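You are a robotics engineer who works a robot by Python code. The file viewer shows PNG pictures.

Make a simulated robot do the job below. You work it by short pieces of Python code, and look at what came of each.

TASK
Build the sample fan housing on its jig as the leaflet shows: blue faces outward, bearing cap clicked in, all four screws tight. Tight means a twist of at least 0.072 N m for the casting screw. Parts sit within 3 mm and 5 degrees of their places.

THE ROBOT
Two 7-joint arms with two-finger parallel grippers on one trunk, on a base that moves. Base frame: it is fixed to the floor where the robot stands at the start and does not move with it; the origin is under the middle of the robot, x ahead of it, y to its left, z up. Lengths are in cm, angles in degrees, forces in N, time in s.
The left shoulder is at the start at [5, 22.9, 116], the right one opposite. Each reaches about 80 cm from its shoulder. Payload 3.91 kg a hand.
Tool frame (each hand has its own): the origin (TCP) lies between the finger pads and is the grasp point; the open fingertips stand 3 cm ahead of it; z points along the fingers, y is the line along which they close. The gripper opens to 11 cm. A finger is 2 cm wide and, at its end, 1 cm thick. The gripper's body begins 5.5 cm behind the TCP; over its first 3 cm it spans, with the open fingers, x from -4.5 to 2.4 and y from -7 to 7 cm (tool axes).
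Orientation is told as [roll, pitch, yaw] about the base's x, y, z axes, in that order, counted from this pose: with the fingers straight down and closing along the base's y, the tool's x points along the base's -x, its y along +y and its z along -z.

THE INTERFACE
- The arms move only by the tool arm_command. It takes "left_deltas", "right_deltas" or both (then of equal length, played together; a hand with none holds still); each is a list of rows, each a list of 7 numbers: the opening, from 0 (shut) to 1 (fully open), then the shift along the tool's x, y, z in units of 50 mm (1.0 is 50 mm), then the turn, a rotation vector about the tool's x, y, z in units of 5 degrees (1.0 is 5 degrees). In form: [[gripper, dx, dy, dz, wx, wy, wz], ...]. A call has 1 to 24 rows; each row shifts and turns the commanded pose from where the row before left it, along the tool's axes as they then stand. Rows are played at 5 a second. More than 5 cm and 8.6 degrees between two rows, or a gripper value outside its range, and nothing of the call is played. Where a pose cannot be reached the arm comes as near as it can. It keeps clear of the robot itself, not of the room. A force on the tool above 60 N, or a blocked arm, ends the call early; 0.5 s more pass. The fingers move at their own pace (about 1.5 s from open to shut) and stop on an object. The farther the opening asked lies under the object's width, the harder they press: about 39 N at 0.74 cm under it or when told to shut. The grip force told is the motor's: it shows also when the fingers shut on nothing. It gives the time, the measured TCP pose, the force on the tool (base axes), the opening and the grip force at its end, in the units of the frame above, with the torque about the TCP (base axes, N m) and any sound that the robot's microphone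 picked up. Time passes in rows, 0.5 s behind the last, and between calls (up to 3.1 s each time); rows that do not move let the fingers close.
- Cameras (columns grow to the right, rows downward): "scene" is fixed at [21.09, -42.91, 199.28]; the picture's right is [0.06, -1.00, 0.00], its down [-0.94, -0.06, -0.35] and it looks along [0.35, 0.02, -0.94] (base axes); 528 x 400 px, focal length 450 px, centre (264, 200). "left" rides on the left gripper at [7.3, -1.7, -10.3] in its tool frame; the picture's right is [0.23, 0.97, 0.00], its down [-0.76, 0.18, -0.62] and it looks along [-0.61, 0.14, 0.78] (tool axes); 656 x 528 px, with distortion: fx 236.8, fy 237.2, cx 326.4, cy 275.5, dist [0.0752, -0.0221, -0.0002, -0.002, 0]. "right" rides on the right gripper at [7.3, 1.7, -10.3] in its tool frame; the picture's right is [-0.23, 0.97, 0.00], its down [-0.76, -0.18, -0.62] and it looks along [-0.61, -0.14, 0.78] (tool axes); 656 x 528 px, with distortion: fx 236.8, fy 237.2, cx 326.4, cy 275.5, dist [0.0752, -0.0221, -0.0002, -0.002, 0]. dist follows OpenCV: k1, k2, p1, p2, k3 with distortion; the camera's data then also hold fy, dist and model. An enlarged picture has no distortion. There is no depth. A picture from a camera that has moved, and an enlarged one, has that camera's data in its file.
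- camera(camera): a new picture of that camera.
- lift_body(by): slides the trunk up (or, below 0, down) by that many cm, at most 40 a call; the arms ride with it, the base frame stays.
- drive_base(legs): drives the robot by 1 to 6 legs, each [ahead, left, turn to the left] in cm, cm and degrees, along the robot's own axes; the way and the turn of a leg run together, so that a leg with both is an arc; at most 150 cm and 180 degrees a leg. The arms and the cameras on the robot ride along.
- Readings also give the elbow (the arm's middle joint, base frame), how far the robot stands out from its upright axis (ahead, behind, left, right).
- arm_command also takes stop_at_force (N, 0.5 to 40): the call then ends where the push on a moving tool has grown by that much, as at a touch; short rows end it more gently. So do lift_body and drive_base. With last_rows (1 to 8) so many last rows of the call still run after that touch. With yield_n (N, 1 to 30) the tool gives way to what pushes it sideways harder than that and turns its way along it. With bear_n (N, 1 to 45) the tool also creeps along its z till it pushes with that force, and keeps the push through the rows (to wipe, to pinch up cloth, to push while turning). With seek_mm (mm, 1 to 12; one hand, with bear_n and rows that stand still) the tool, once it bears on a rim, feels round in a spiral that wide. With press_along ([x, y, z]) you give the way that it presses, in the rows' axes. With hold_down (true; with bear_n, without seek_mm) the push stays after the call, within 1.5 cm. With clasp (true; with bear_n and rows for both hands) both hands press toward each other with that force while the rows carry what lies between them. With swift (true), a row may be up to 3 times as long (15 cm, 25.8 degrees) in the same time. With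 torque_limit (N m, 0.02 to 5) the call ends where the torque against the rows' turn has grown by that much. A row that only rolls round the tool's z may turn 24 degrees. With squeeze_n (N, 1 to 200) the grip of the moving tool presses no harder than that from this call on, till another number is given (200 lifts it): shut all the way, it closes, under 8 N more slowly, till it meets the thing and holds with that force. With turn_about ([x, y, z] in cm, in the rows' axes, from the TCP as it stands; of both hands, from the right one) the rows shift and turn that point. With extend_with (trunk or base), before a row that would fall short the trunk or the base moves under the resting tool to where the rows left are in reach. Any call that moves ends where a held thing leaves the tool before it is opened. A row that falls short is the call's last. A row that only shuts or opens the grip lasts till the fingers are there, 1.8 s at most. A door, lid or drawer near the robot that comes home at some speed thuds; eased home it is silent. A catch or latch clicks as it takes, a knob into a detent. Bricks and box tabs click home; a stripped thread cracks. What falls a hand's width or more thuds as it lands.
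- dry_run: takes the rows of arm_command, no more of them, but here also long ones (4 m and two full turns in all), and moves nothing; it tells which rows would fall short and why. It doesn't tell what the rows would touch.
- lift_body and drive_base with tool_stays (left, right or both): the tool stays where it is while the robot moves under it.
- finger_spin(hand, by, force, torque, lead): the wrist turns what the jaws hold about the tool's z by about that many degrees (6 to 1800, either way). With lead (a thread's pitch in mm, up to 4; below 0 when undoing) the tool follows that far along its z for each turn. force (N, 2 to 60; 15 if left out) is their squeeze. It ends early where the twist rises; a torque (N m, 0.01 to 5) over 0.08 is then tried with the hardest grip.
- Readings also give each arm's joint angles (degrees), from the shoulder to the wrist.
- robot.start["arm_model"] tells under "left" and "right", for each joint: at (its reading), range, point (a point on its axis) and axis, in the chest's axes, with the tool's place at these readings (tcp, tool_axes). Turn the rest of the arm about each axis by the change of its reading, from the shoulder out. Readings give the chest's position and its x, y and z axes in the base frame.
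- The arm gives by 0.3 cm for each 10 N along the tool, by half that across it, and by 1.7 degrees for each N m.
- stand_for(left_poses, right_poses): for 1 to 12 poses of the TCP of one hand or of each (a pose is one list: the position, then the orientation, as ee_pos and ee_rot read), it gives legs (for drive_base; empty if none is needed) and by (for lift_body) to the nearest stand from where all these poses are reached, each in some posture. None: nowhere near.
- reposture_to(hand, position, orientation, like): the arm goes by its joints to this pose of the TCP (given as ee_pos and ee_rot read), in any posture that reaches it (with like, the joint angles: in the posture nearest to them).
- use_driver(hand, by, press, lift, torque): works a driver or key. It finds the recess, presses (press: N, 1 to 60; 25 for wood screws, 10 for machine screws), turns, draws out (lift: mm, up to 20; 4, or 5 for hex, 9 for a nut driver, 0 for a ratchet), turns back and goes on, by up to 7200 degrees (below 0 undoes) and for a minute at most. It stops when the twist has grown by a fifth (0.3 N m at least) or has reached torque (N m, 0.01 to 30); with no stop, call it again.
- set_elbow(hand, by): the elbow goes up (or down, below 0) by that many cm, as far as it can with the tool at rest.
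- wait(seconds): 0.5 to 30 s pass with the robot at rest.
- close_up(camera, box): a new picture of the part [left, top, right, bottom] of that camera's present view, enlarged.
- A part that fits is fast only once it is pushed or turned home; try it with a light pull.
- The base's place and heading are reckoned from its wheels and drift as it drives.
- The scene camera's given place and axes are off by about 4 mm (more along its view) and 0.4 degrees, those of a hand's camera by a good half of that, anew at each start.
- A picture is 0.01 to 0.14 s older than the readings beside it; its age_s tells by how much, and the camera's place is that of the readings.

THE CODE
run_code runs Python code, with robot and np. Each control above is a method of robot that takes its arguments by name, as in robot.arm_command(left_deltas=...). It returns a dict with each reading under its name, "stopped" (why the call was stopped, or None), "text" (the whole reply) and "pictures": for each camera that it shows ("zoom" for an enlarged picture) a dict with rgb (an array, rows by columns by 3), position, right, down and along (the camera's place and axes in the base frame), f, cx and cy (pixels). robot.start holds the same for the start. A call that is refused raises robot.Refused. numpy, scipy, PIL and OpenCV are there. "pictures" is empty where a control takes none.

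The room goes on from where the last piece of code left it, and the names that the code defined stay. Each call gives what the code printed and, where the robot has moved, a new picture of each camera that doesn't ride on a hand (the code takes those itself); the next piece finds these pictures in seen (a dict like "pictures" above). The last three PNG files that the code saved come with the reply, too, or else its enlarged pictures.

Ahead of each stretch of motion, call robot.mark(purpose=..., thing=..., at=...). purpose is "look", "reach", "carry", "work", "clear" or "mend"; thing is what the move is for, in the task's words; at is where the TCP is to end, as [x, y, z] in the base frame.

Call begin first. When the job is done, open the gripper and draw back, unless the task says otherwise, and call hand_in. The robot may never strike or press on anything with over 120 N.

Request:
begin()

```text
The code runs in /workdir/runs/start0.
clock: 0.0
left_ee_pos: [41.26, -5.13, 110.11]
left_ee_rot: [-0.1, 0.0, 0.0]
left_force: [0.1, 0.2, -0.1]
left_ft_torque: [0.0, 0.0, -0.01]
left_width: 11.01
left_grip_force: 0.0
left_joint angles: [109.0, 5.7, -89.0, 84.9, -71.4, 94.4, -99.9]
left_elbow: [34.47, 24.09, 125.83]
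right_ee_pos: [35.22, -39.32, 109.74]
right_ee_rot: [-0.1, 0.1, -0.1]
right_force: [0.1, -0.4, -0.7]
right_ft_torque: [0.01, -0.01, 0.0]
right_width: 11.01
right_grip_force: 0.0
right_joint angles: [-4.9, 110.2, 16.6, 113.9, -67.1, 91.7, -151.9]
right_elbow: [7.74, -52.16, 127.0]
trunk travel left (down, up): [-38.0, 12.3]
robot x, y, heading: [0.19, -0.37, -0.0]
stands out: [45.8, 29.5, 29.5, 58.9]
chest position: [0.01, -0.03, 115.92]
chest axes: [[1.0, 0.0, 0.0], [0.0, 1.0, 0.0], [0.0, 0.0, 1.0]]
at 0 s; pictures: scene
```

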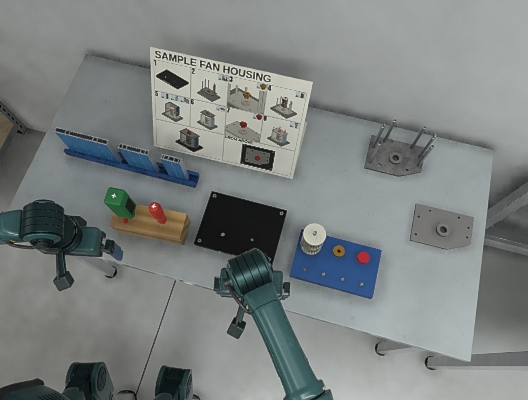

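```python
from PIL import Image
import cv2, json
print(robot.start.keys())
print(robot.start['arm_model'])
def save(p,name,scale=1):
    im=Image.fromarray(p['rgb'] if isinstance(p,dict) else p)
    if scale!=1: im=im.resize((int(im.width*scale),int(im.height*scale)),Image.LANCZOS)
    im.save(name)
r=robot.close_up(camera='scene',box=[140,40,320,185])
print(r['text']); z=r['pictures']['zoom']; print({k:v for k,v in z.items() if k!='rgb'}, z['rgb'].shape)
save(z,'a.png',2)
```

```text
dict_keys(['stopped', 'text', 'clock', 'left_ee_pos', 'left_ee_rot', 'left_force', 'left_ft_torque', 'left_width', 'left_grip_force', 'left_joint angles', 'left_elbow', 'right_ee_pos', 'right_ee_rot', 'right_force', 'right_ft_torque', 'right_width', 'right_grip_force', 'right_joint angles', 'right_elbow', 'trunk travel left (down, up)', 'robot x, y, heading', 'stands out', 'chest position', 'chest axes', 'pictures', 'arm_model'])
{'left': {'at': [109.01, 5.71, -89.0, 84.95, -71.35, 94.37, -99.86], 'range': [[-66.0, 170.0], [-23.0, 147.0], [-147.0, 147.0], [2.0, 144.0], [-164.0, 164.0], [-115.0, 115.0], [-172.0, 172.0]], 'point': [[5.0, 16.46, 0.0], [5.0, 22.9, 0.0], [13.75, 23.82, 3.01], [34.34, 23.99, 10.14], [37.84, 14.94, 11.52], [41.32, -5.1, 13.1], [41.32, -5.11, 7.6]], 'axis': [[0.0, -1.0, 0.0], [-0.3257, 0.0, 0.9455], [-0.9408, -0.0995, -0.324], [0.3273, -0.0174, -0.9448], [-0.1708, 0.9823, -0.0773], [0.9852, 0.1713, -0.0004], [0.0002, 0.0011, 1.0]], 'slides': [False, False, False, False, False, False, False], 'tcp': [41.32, -5.12, -5.9], 'tool_axes': [[-1.0, -0.0001, 0.0002], [-0.0001, 1.0, -0.0011], [-0.0002, -0.0011, -1.0]]}, 'right': {'at': [-4.92, 110.23, 16.56, 113.87, -67.07, 91.65, -151.91], 'range': [[-66.0, 170.0], [-23.0, 147.0], [-147.0, 147.0], [2.0, 144.0], [-164.0, 164.0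], [-115.0, 115.0], [-172.0, 172.0]], 'point': [[5.0, -16.46, 0.0], [5.0, -22.9, 0.0], [5.28, -31.63, 3.2], [7.88, -51.79, 11.05], [17.19, -48.92, 12.11], [35.19, -39.33, 12.7], [35.19, -39.33, 7.2]], 'axis': [[0.0, -1.0, 0.0], [-0.9963, 0.0, 0.0858], [0.0297, -0.9383, 0.3445], [-0.2068, 0.3315, 0.9205], [0.8823, 0.4698, 0.0291], [-0.47, 0.8827, -0.0001], [0.0003, 0.0, -1.0]], 'slides': [False, False, False, False, False, False, False], 'tcp': [35.2, -39.33, -6.3], 'tool_axes': [[-1.0, 0.001, -0.0003], [0.001, 1.0, 0.0], [0.0003, 0.0, -1.0]]}}
2.76 times; it has an f, cx and cy of its own
{'position': array([ 21.09, -42.91, 199.28]), 'right': array([ 0.0603, -0.9982,  0.    ]), 'down': array([-0.9361, -0.0566, -0.3472]), 'along': array([ 0.3466,  0.0209, -0.9378]), 'f': 1242.2, 'cx': 357.8, 'cy': 441.4, 'age_s': 0.099} (400, 528, 3)
at 0 s; pictures: a.png
```

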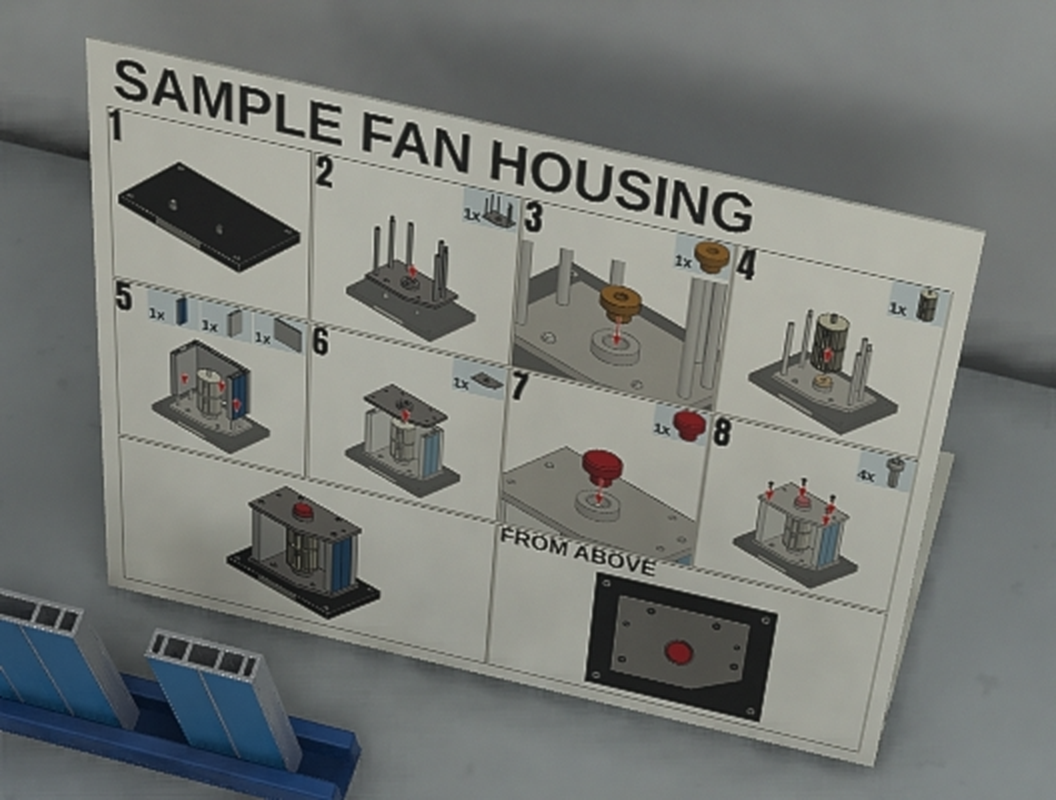

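```python
def zoom(box,name=None,cam='scene',scale=2):
    r=robot.close_up(camera=cam,box=list(box)); z=r['pictures']['zoom']
    if name: save(z,name,scale)
    return z
zoom([150,58,238,124],'a.png');zoom([222,75,310,141],'b.png');zoom([148,90,236,156],'c.png')
```

```text
at 0 s; pictures: a.png, b.png, c.png
```

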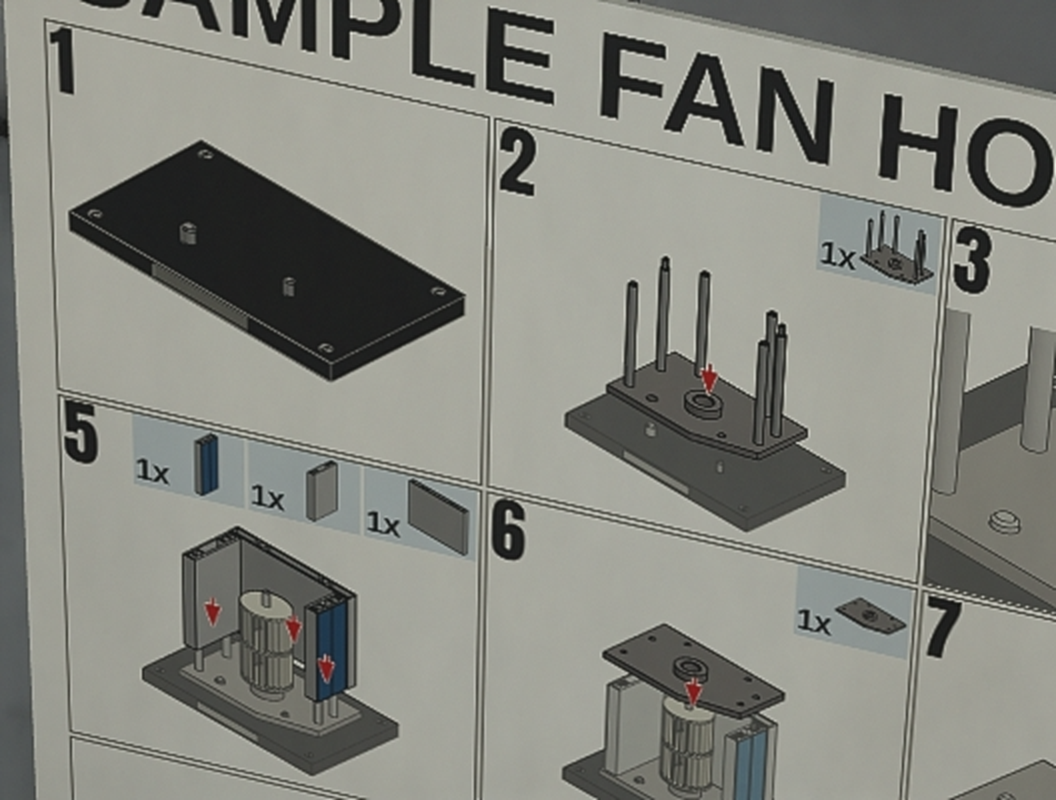

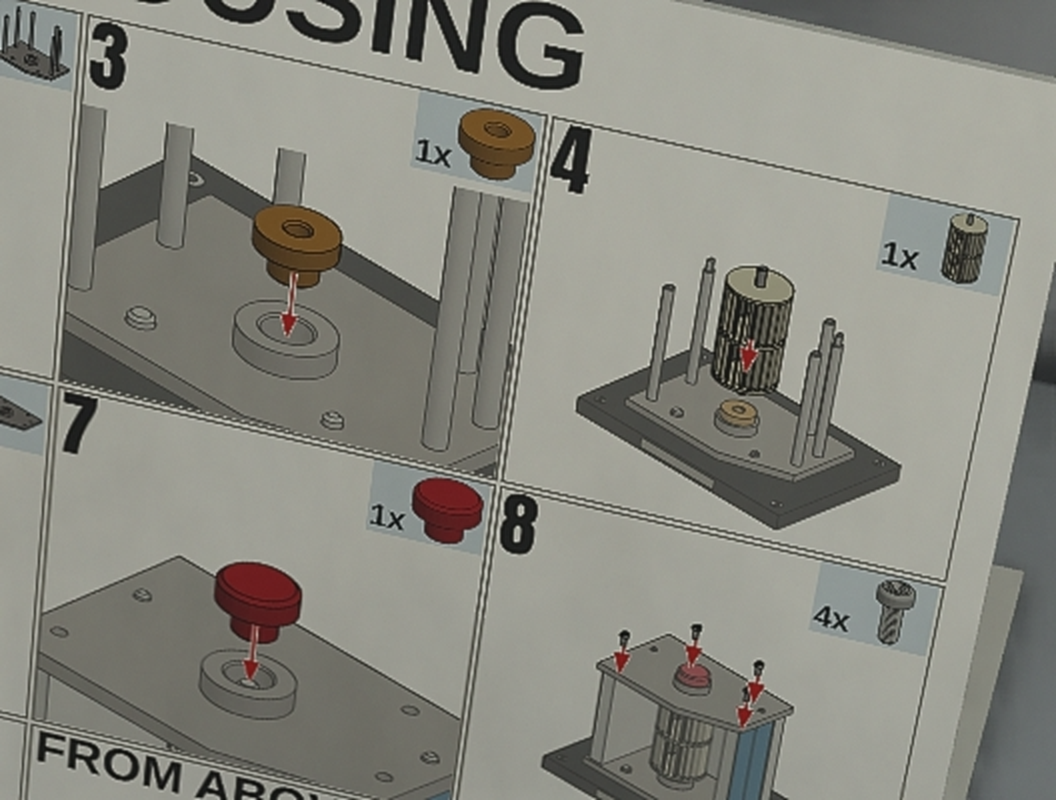

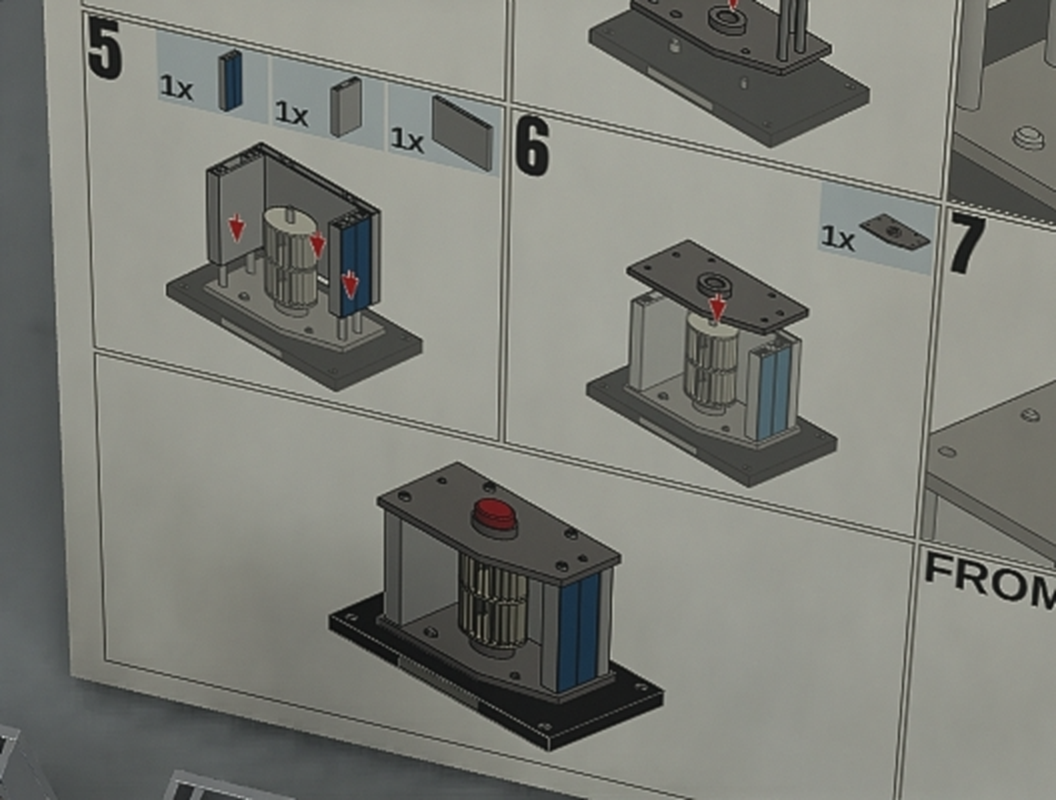

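```python
zoom([218,112,306,178],'a.png');zj=zoom([188,185,298,268],'b.png');zt=zoom([283,218,393,301],'c.png')
```

```text
at 0 s; pictures: a.png, b.png, c.png
```

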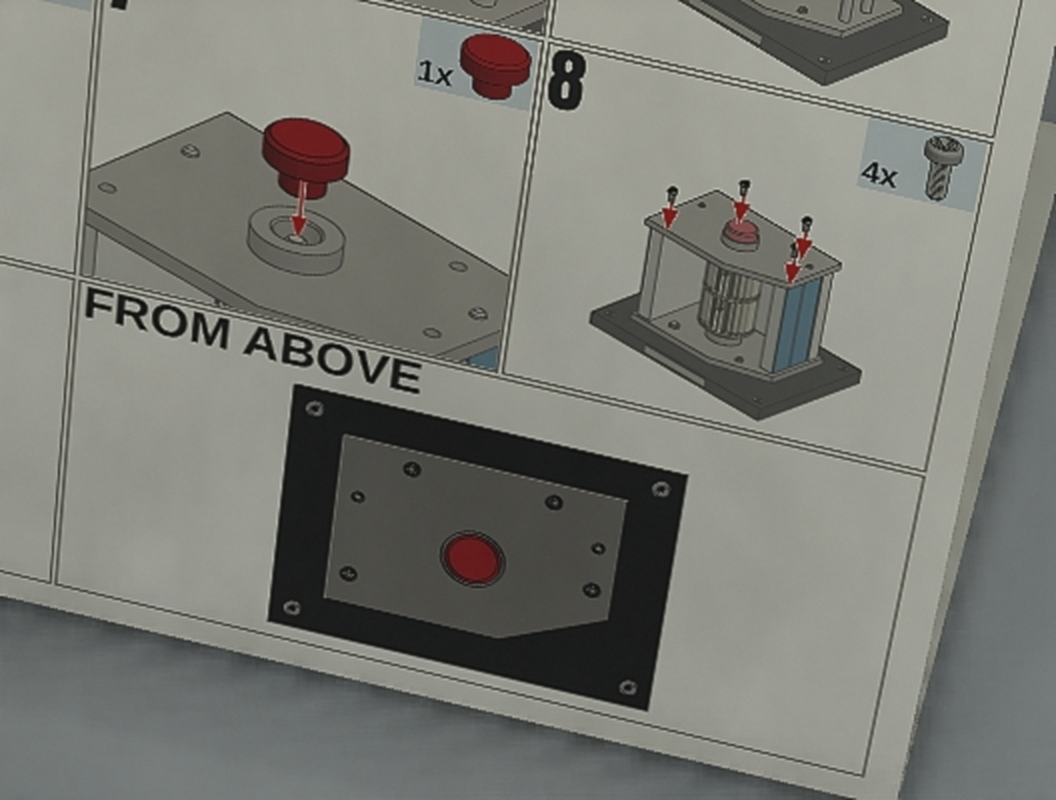

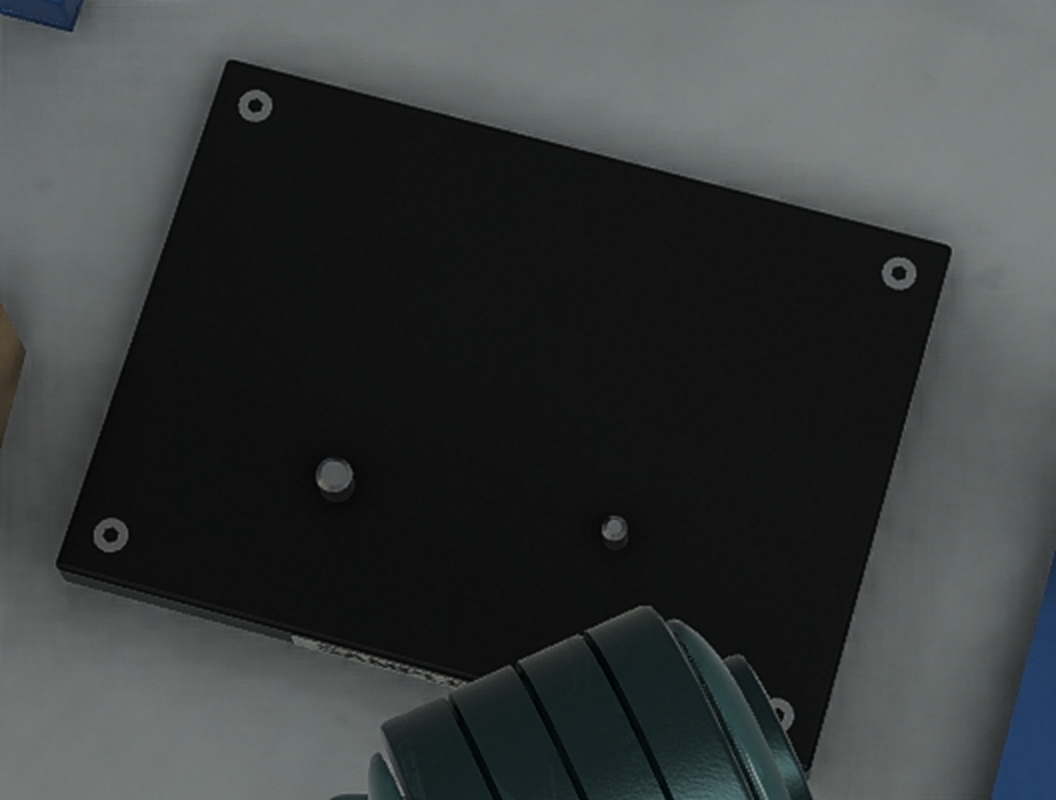

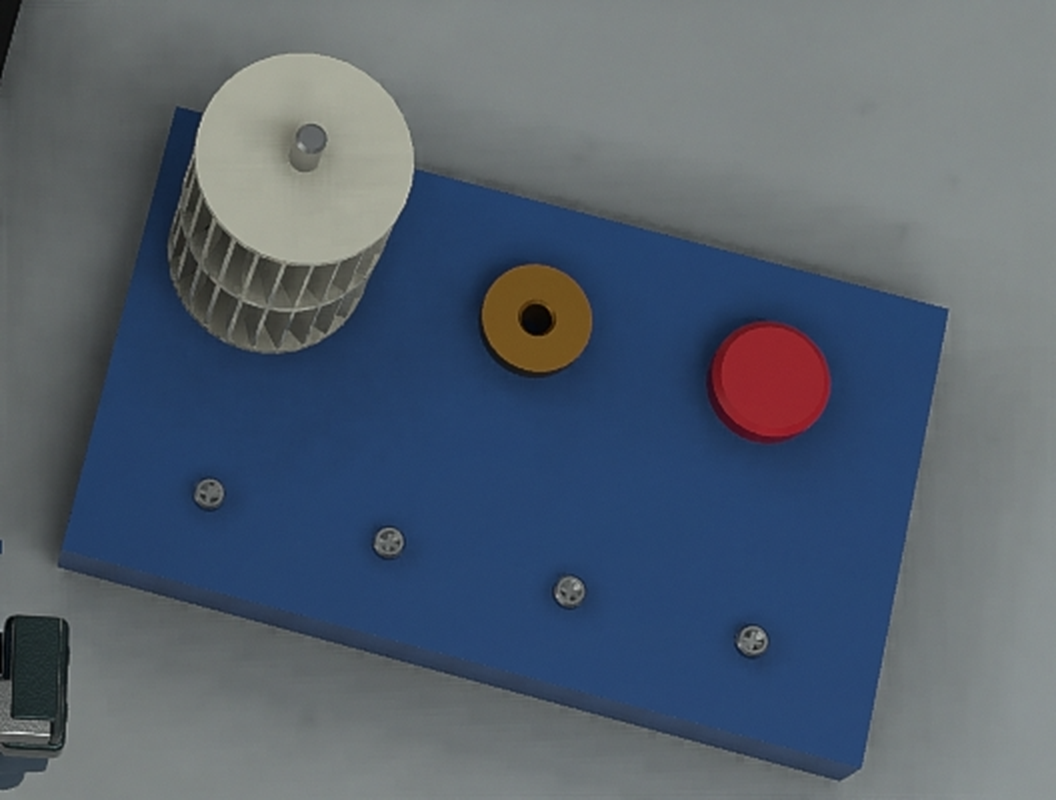

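```python
zb=zoom([355,115,443,181],'a.png');zl=zoom([398,193,486,259],'b.png');zr=zoom([50,110,210,231],'c.png')
```

```text
at 0 s; pictures: a.png, b.png, c.png
```

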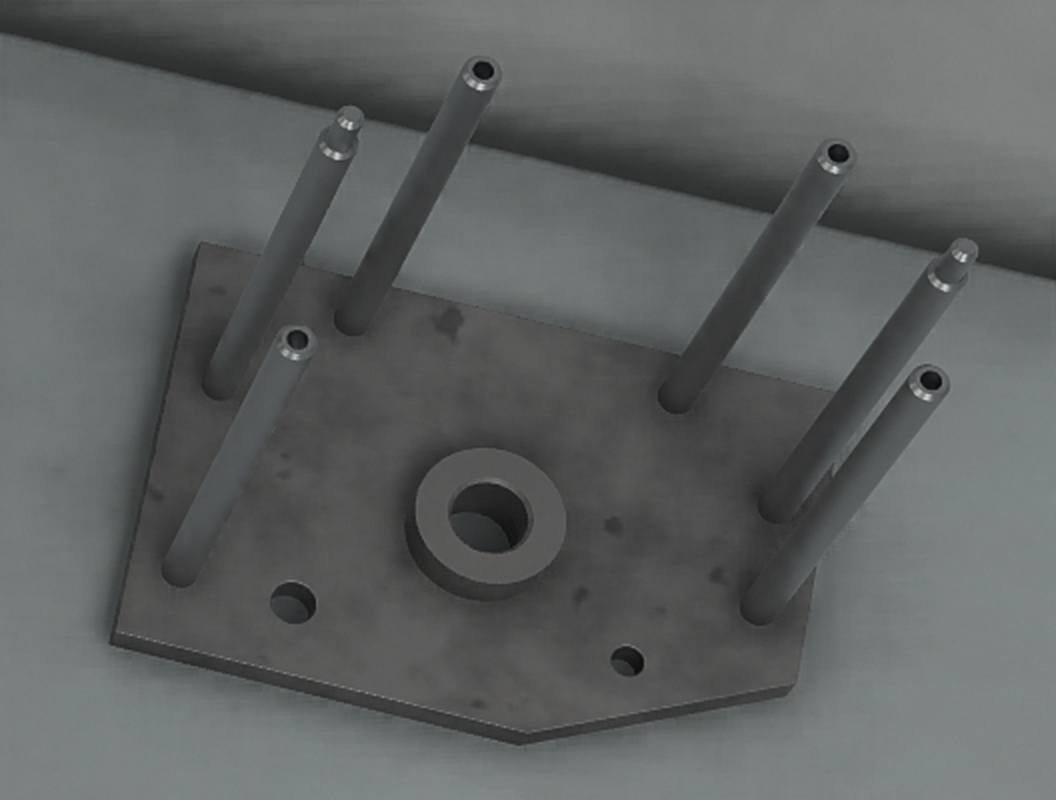

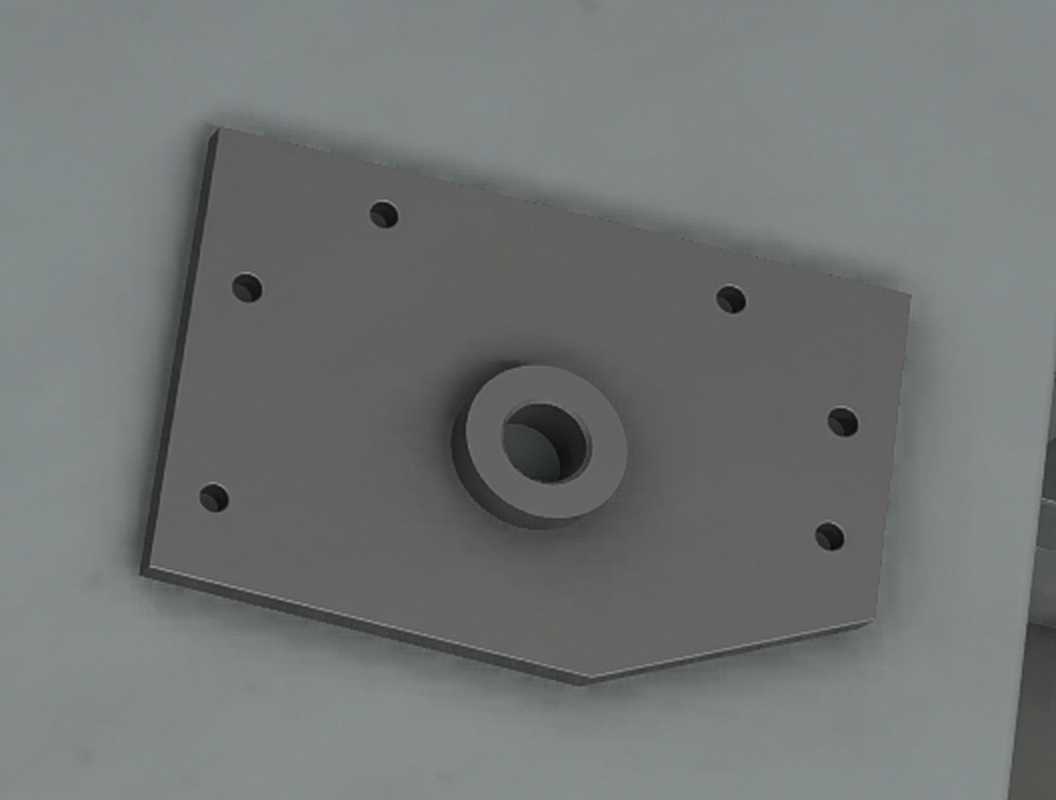

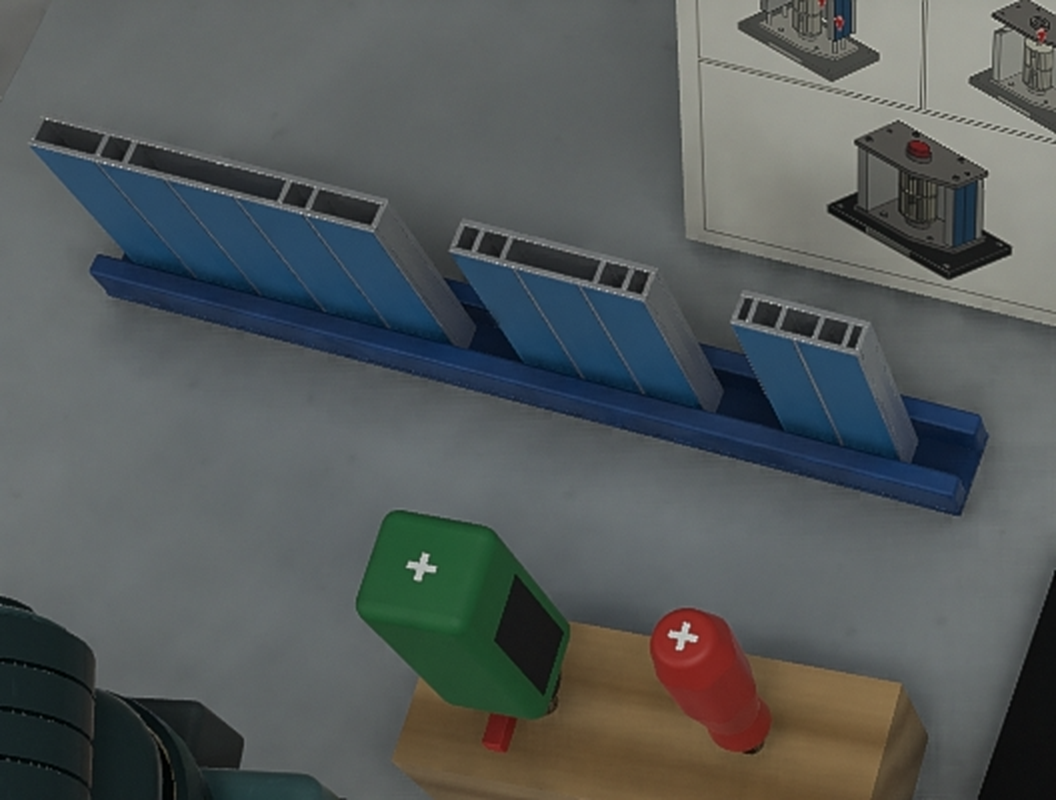

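```python
pl=robot.camera(camera='left')['pictures']['left'];pr=robot.camera(camera='right')['pictures']['right']
print({k:v for k,v in pl.items() if k!='rgb'});print({k:v for k,v in pr.items() if k!='rgb'})
save(pl,'a.png',2);save(pr,'b.png',2);zd=zoom([95,178,195,253],'c.png')
```

```text
{'position': array([ 33.98,  -6.84, 120.39]), 'right': array([-0.2273,  0.9738, -0.0011]), 'down': array([0.7622, 0.1785, 0.6223]), 'along': array([ 0.6062,  0.1406, -0.7828]), 'f': 236.8, 'cx': 326.4, 'cy': 275.5, 'fy': 237.2, 'dist': array([ 0.0752, -0.0221, -0.0002, -0.002 ,  0.    ]), 'model': 'radial', 'age_s': 0.034}
{'position': array([ 27.89, -37.49, 119.93]), 'right': array([ 0.2276,  0.9737, -0.0013]), 'down': array([ 0.7623, -0.1772,  0.6225]), 'along': array([ 0.606 , -0.1427, -0.7826]), 'f': 236.8, 'cx': 326.4, 'cy': 275.5, 'fy': 237.2, 'dist': array([ 0.0752, -0.0221, -0.0002, -0.002 ,  0.    ]), 'model': 'radial', 'age_s': 0.028}
at 0 s; pictures: a.png, b.png, c.png
```

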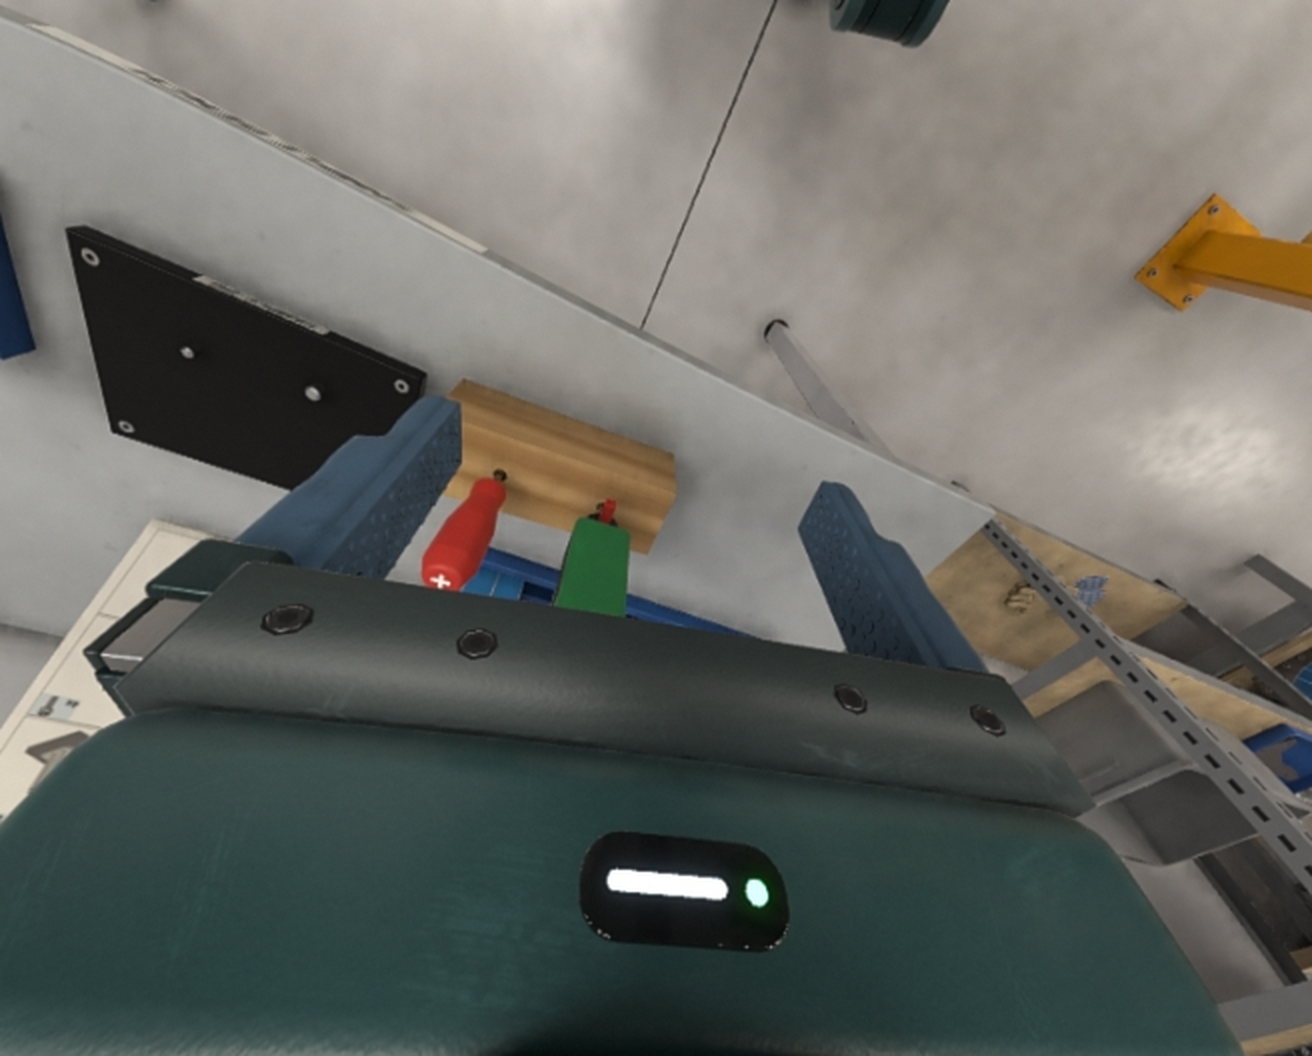

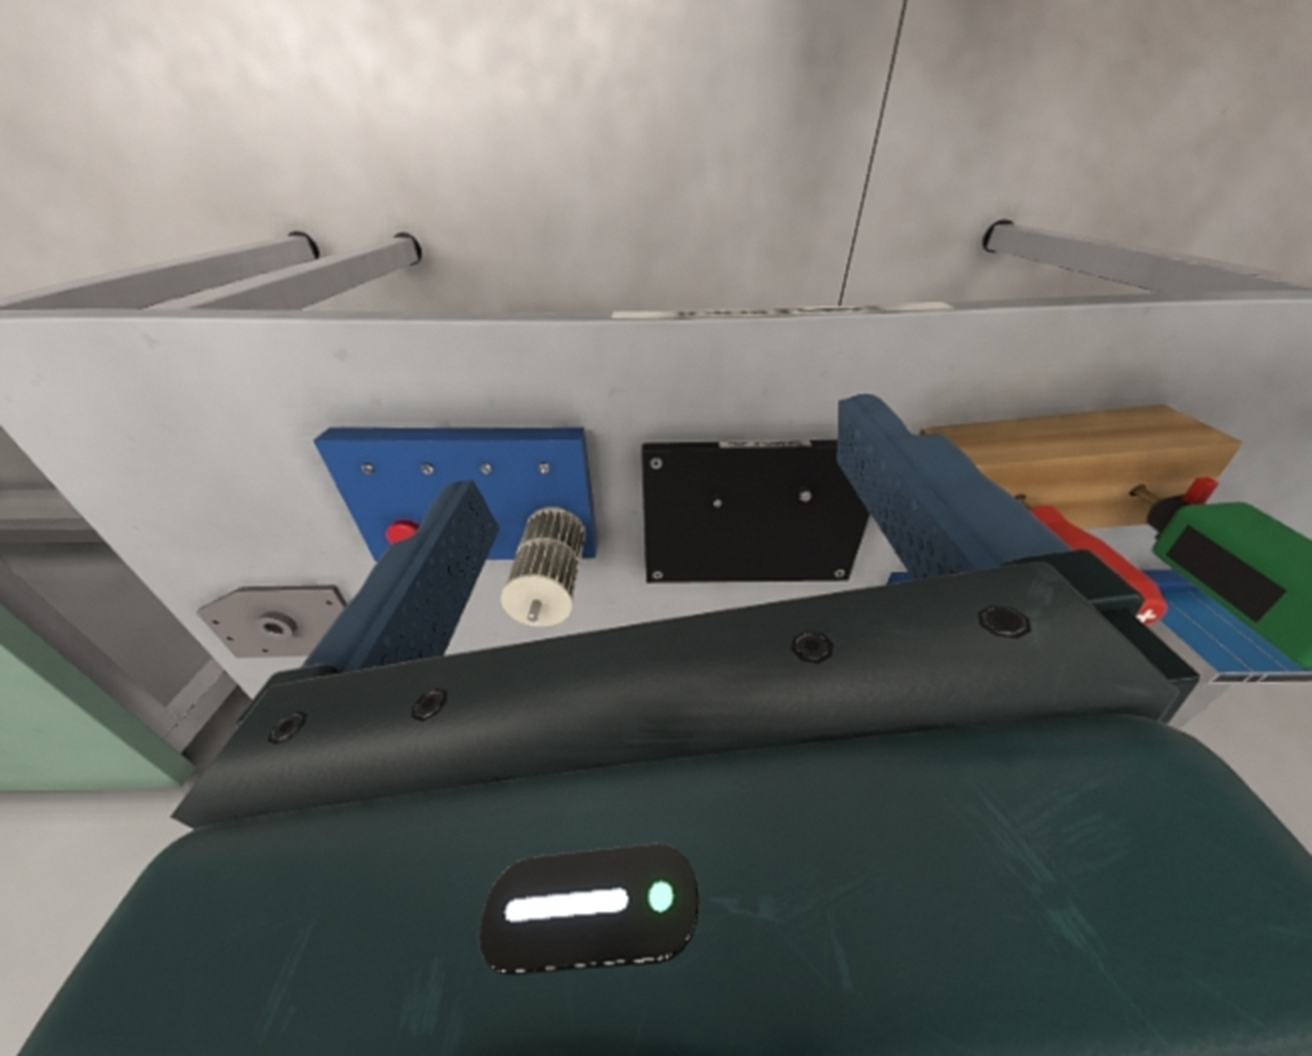

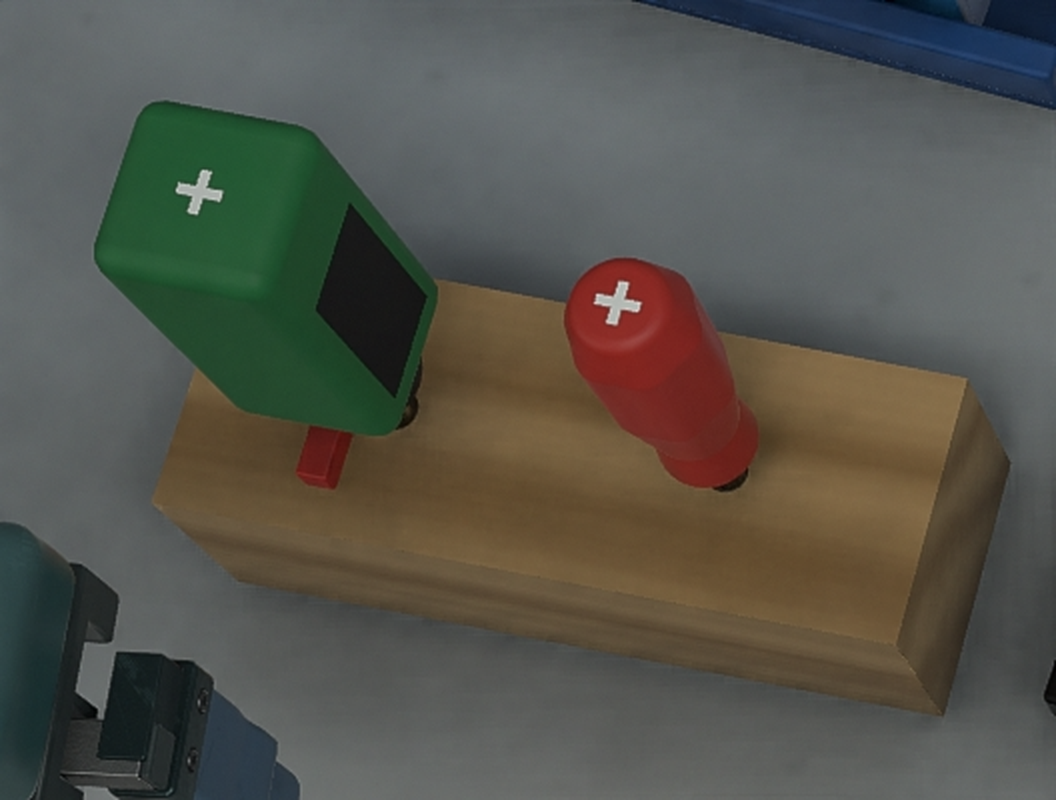

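```python
zrj=zoom([310,200,450,313],'a.png','right');zlj=zoom([20,95,230,264],'b.png','left');z=zoom([300,110,480,200],None,'right')
save(z['rgb'][::-1,::-1].copy(),'c.png',2)
print({k:v for k,v in zrj.items() if k!='rgb'},zrj['rgb'].shape)
```

```text
{'position': array([ 27.89, -37.49, 119.93]), 'right': array([ 0.2276,  0.9737, -0.0013]), 'down': array([ 0.7623, -0.1772,  0.6225]), 'along': array([ 0.606 , -0.1427, -0.7826]), 'f': 1114.4, 'cx': 80.0, 'cy': 351.6, 'age_s': 0.028} (527, 656, 3)
at 0 s; pictures: a.png, b.png, c.png
```

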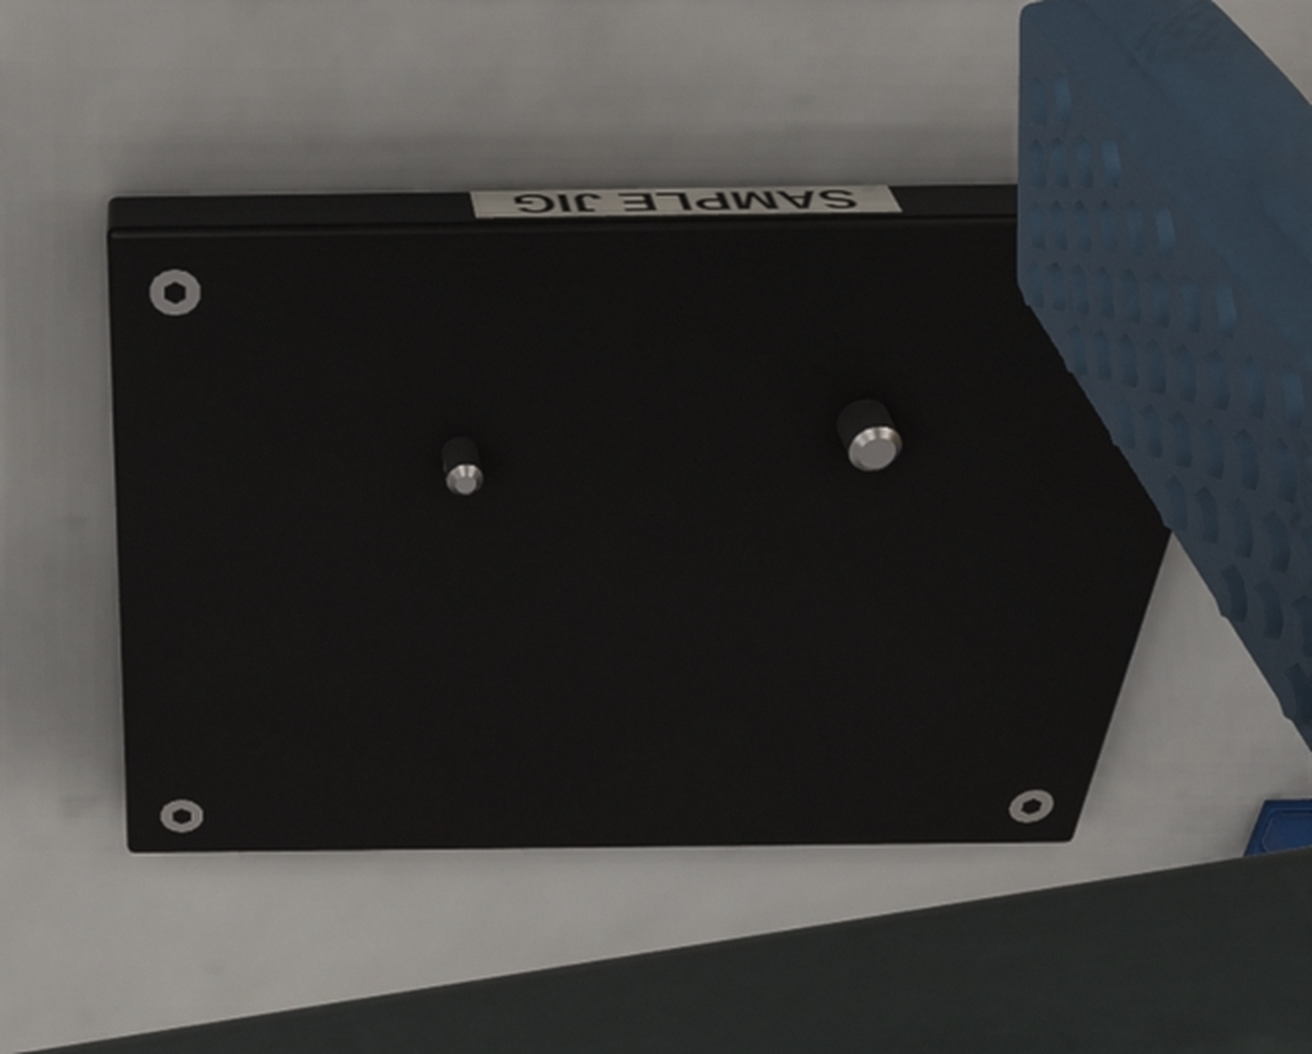

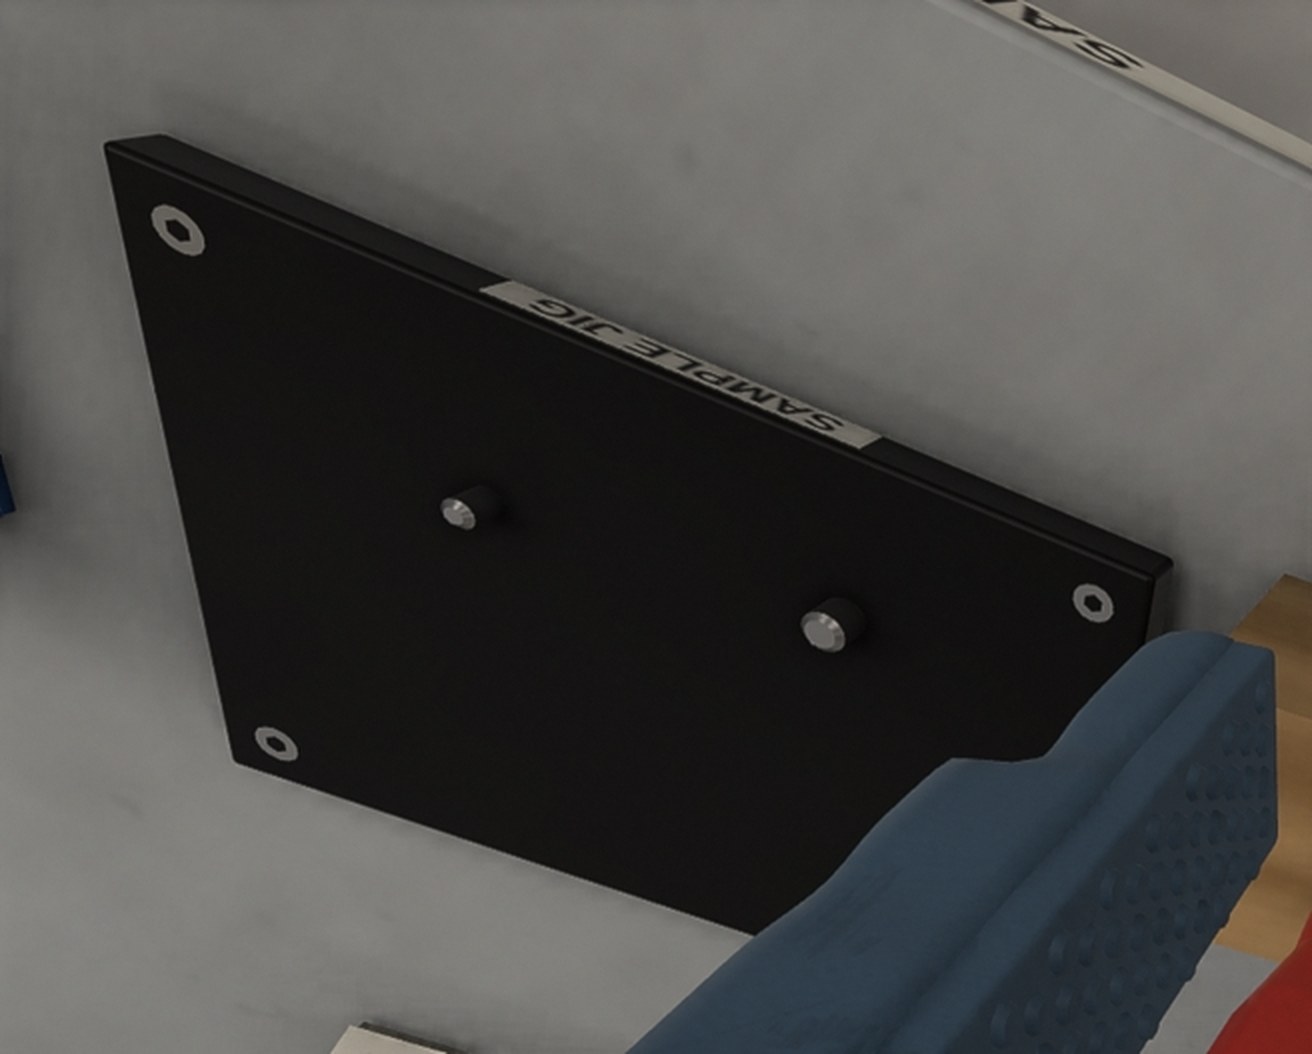

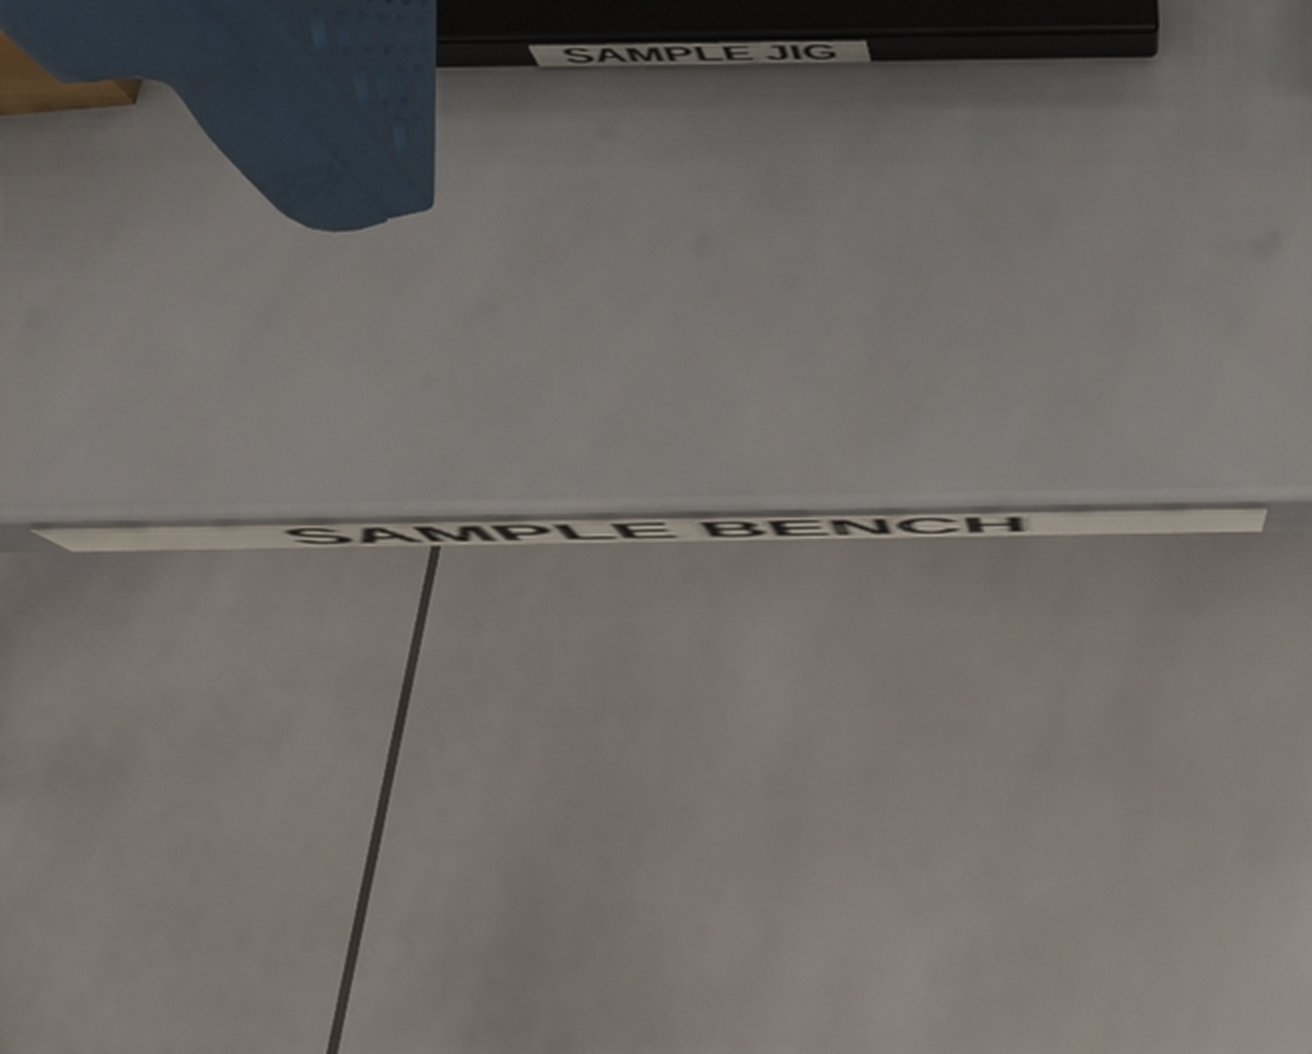

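```python
np.set_printoptions(precision=3,suppress=True,linewidth=160)
from scipy.spatial.transform import Rotation as Rot
from scipy.optimize import least_squares
def camR(p):
    M=np.array([p['right'],p['down'],p['along']],float).T
    U,_,Vt=np.linalg.svd(M); return U@Vt
def ray(p,uv,s=2):
    u,v=(uv[0]+0.5)/s,(uv[1]+0.5)/s
    d=camR(p)@np.array([(u-p['cx'])/p['f'],(v-p['cy'])/p.get('fy',p['f']),1.0])
    return np.array(p['position'],float),d/np.linalg.norm(d)
def proj(p,X,s=2):
    c=(np.array(X,float)-p['position'])@camR(p)
    return np.stack([(c[...,0]/c[...,2]*p['f']+p['cx'])*s-0.5,(c[...,1]/c[...,2]*p.get('fy',p['f'])+p['cy'])*s-0.5],-1)
def tri(obs):
    A=np.zeros((3,3));b=np.zeros(3);rs=[ray(*o) for o in obs]
    for o,d in rs:
        M=np.eye(3)-np.outer(d,d);A+=M;b+=M@o
    X=np.linalg.solve(A,b)
    return X,np.array([np.linalg.norm(np.cross(X-o,d)) for o,d in rs])
def onz(p,uv,z,s=2):
    o,d=ray(p,uv,s);return o+d*(z-o[2])/d[2]
J={'FL':[(zj,(255,105)),(zrj,(1031,806))],'FR':[(zj,(899,273)),(zrj,(181,816)),(zlj,(276,743))],'NL':[(zj,(111,535)),(zlj,(1093,603))],'NR':[(zrj,(175,292)),(zlj,(178,229))],
'big':[(zj,(334,474)),(zrj,(875,453)),(zlj,(821,633))],'small':[(zj,(614,527)),(zrj,(464.5,484)),(zlj,(455,515))]}
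for k,v in J.items(): print(k,*tri(v))
```

```text
FL [ 64.821 -26.175  81.856] [0.296 0.296]
FR [ 61.118 -45.107  81.438] [0.302 0.318 0.138]
NL [ 52.171 -23.523  81.204] [0.196 0.196]
NR [ 47.845 -41.898  81.889] [0.139 0.139]
big [ 53.8   -29.519  82.774] [0.37  0.299 0.165]
small [ 52.783 -37.461  82.65 ] [0.345 0.326 0.148]
at 0 s; pictures: none, as the robot has not moved
```

```python
T0=80.4
def P(n,z,uv,h): 
    X=onz(z,uv,h);print(n,X);return X
a=P('FL',zj,(255,105),81.6);b=P('FR',zj,(899,273),81.6);c=P('NL',zj,(111,535),81.6)
print(np.linalg.norm(a-b),np.linalg.norm(a-c),np.degrees(np.arctan2(-(a-b)[0],(a-b)[1])))
def height(z,uvb,uvt,h):
    B=onz(z,uvb,h);o,d=ray(z,uvt)
    t=np.dot(B[:2]-o[:2],d[:2])/np.dot(d[:2],d[:2]);return B,o+t*d
for n,ub,ut in [('LF',(178,571),(296,339)),('LB',(219,385),(349,117)),('BL',(351,320),(483,69)),('BR',(676,398),(838,153)),('RB',(776,508),(964,250)),('RF',(759,609),(931,380))]:
    print(n,*height(zb,ub,ut,T0+0.6))
P('boss',zb,(490,515),T0+1.4);P('h1',zb,(293,601),T0+.6);P('h2',zb,(627,661),T0+.6)
for uv in [(202,241),(117,631),(527,732),(795,683)]:P('c',zb,uv,T0+.6)
print(height(zb,(110,643),(117,631),T0))
P('lidboss',zl,(547,441),T0+1.4)
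for uv in [(219,127),(911,295),(875,619),(592,677),(150,566)]:P('c',zl,uv,T0+.5)
print(height(zl,(140,575),(150,566),T0))
print('tray',height(zt,(842,780),(862,768),T0))
P('bush',zt,(537,318),T0+2.8);P('cap',zt,(772,379),T0+2.8)
for uv in [(209,492),(389,541),(570,590),(753,639)]:P('s',zt,uv,T0+2.4)
print('rotor',height(zt,(268,250),(305,160),T0+2.2))
print('block',height(zd,(943,715),(897,645),T0))
print('panel',height(zr,(910,463),(857,352),T0+1.2))
sc=robot.start['pictures']['scene']
for uv in [(88,54),(493,150),(470,361),(130,267),(157,148),(293,180)]:print(onz(sc,uv,T0,1))
print('leaflet top',[onz(sc,(313,81),h,1) for h in (100,105,110)])
print('legs',[onz(sc,uv,0,1) for uv in [(111,273),(380,348),(431,362)]])
```

```text
FL [ 64.991 -26.426  81.6  ]
FR [ 60.966 -45.391  81.6  ]
NL [ 51.876 -23.659  81.6  ]
19.38745623647773 13.403651848448623 -11.981606325425936
LF [ 78.25  -70.118  81.   ] [ 78.268 -70.08   92.953]
LB [ 83.322 -71.223  81.   ] [ 83.348 -71.166  93.915]
BL [ 85.301 -74.496  81.   ] [ 85.318 -74.461  92.969]
BR [ 83.64  -82.338  81.   ] [ 83.669 -82.292  92.934]
RB [ 80.806 -84.596  81.   ] [ 80.841 -84.545  93.895]
RF [ 78.085 -84.029  81.   ] [ 78.12  -83.979  92.913]
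boss [ 79.801 -77.446  81.8  ]
h1 [ 77.621 -72.86   81.   ]
h2 [ 76.521 -80.795  81.   ]
c [ 87.27  -70.898  81.   ]
c [ 76.573 -68.624  81.   ]
c [ 74.519 -78.325  81.   ]
c [ 76.185 -84.774  81.   ]
(array([ 76.527, -68.581,  80.4  ]), array([ 76.519, -68.599,  81.117]))
lidboss [ 58.934 -89.504  81.8  ]
c [ 66.429 -82.827  80.9  ]
c [ 63.253 -98.503  80.9  ]
c [ 55.465 -96.915  80.9  ]
c [ 53.732 -90.44   80.9  ]
c [ 55.719 -80.668  80.9  ]
(array([ 55.64, -80.59,  80.4 ]), array([ 55.644, -80.586,  81.157]))
tray (array([ 39.235, -69.656,  80.4  ]), array([ 39.223, -69.664,  82.756]))
bush [ 50.859 -60.934  83.2  ]
cap [ 49.537 -67.352  83.2  ]
s [ 45.575 -52.107  82.8  ]
s [ 44.53  -57.011  82.8  ]
s [ 43.495 -61.904  82.8  ]
s [ 42.471 -66.811  82.8  ]
rotor (array([ 52.499, -53.563,  82.6  ]), array([ 52.479, -53.621,  91.764]))
block (array([ 50.615, -19.474,  80.4  ]), array([ 50.614, -19.473,  87.152]))
panel (array([ 69.28 , -18.418,  81.6  ]), array([ 69.152, -18.169,  93.089]))
[111.161  18.751  80.4  ]
[  84.549 -106.551   80.4  ]
[ 25.4   -94.065  80.4  ]
[43.714 -5.875 80.4  ]
[79.25  -8.035 80.4  ]
[ 71.472 -48.324  80.4  ]
leaflet top [array([ 91.414, -51.581, 100.   ]), array([ 87.872, -51.144, 105.   ]), array([ 84.33 , -50.707, 110.   ])]
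legs [array([55.829, 27.172,  0.   ]), array([ 31.218, -91.388,   0.   ]), array([  26.941, -112.418,    0.   ])]
at 0 s; pictures: none, as the robot has not moved
```

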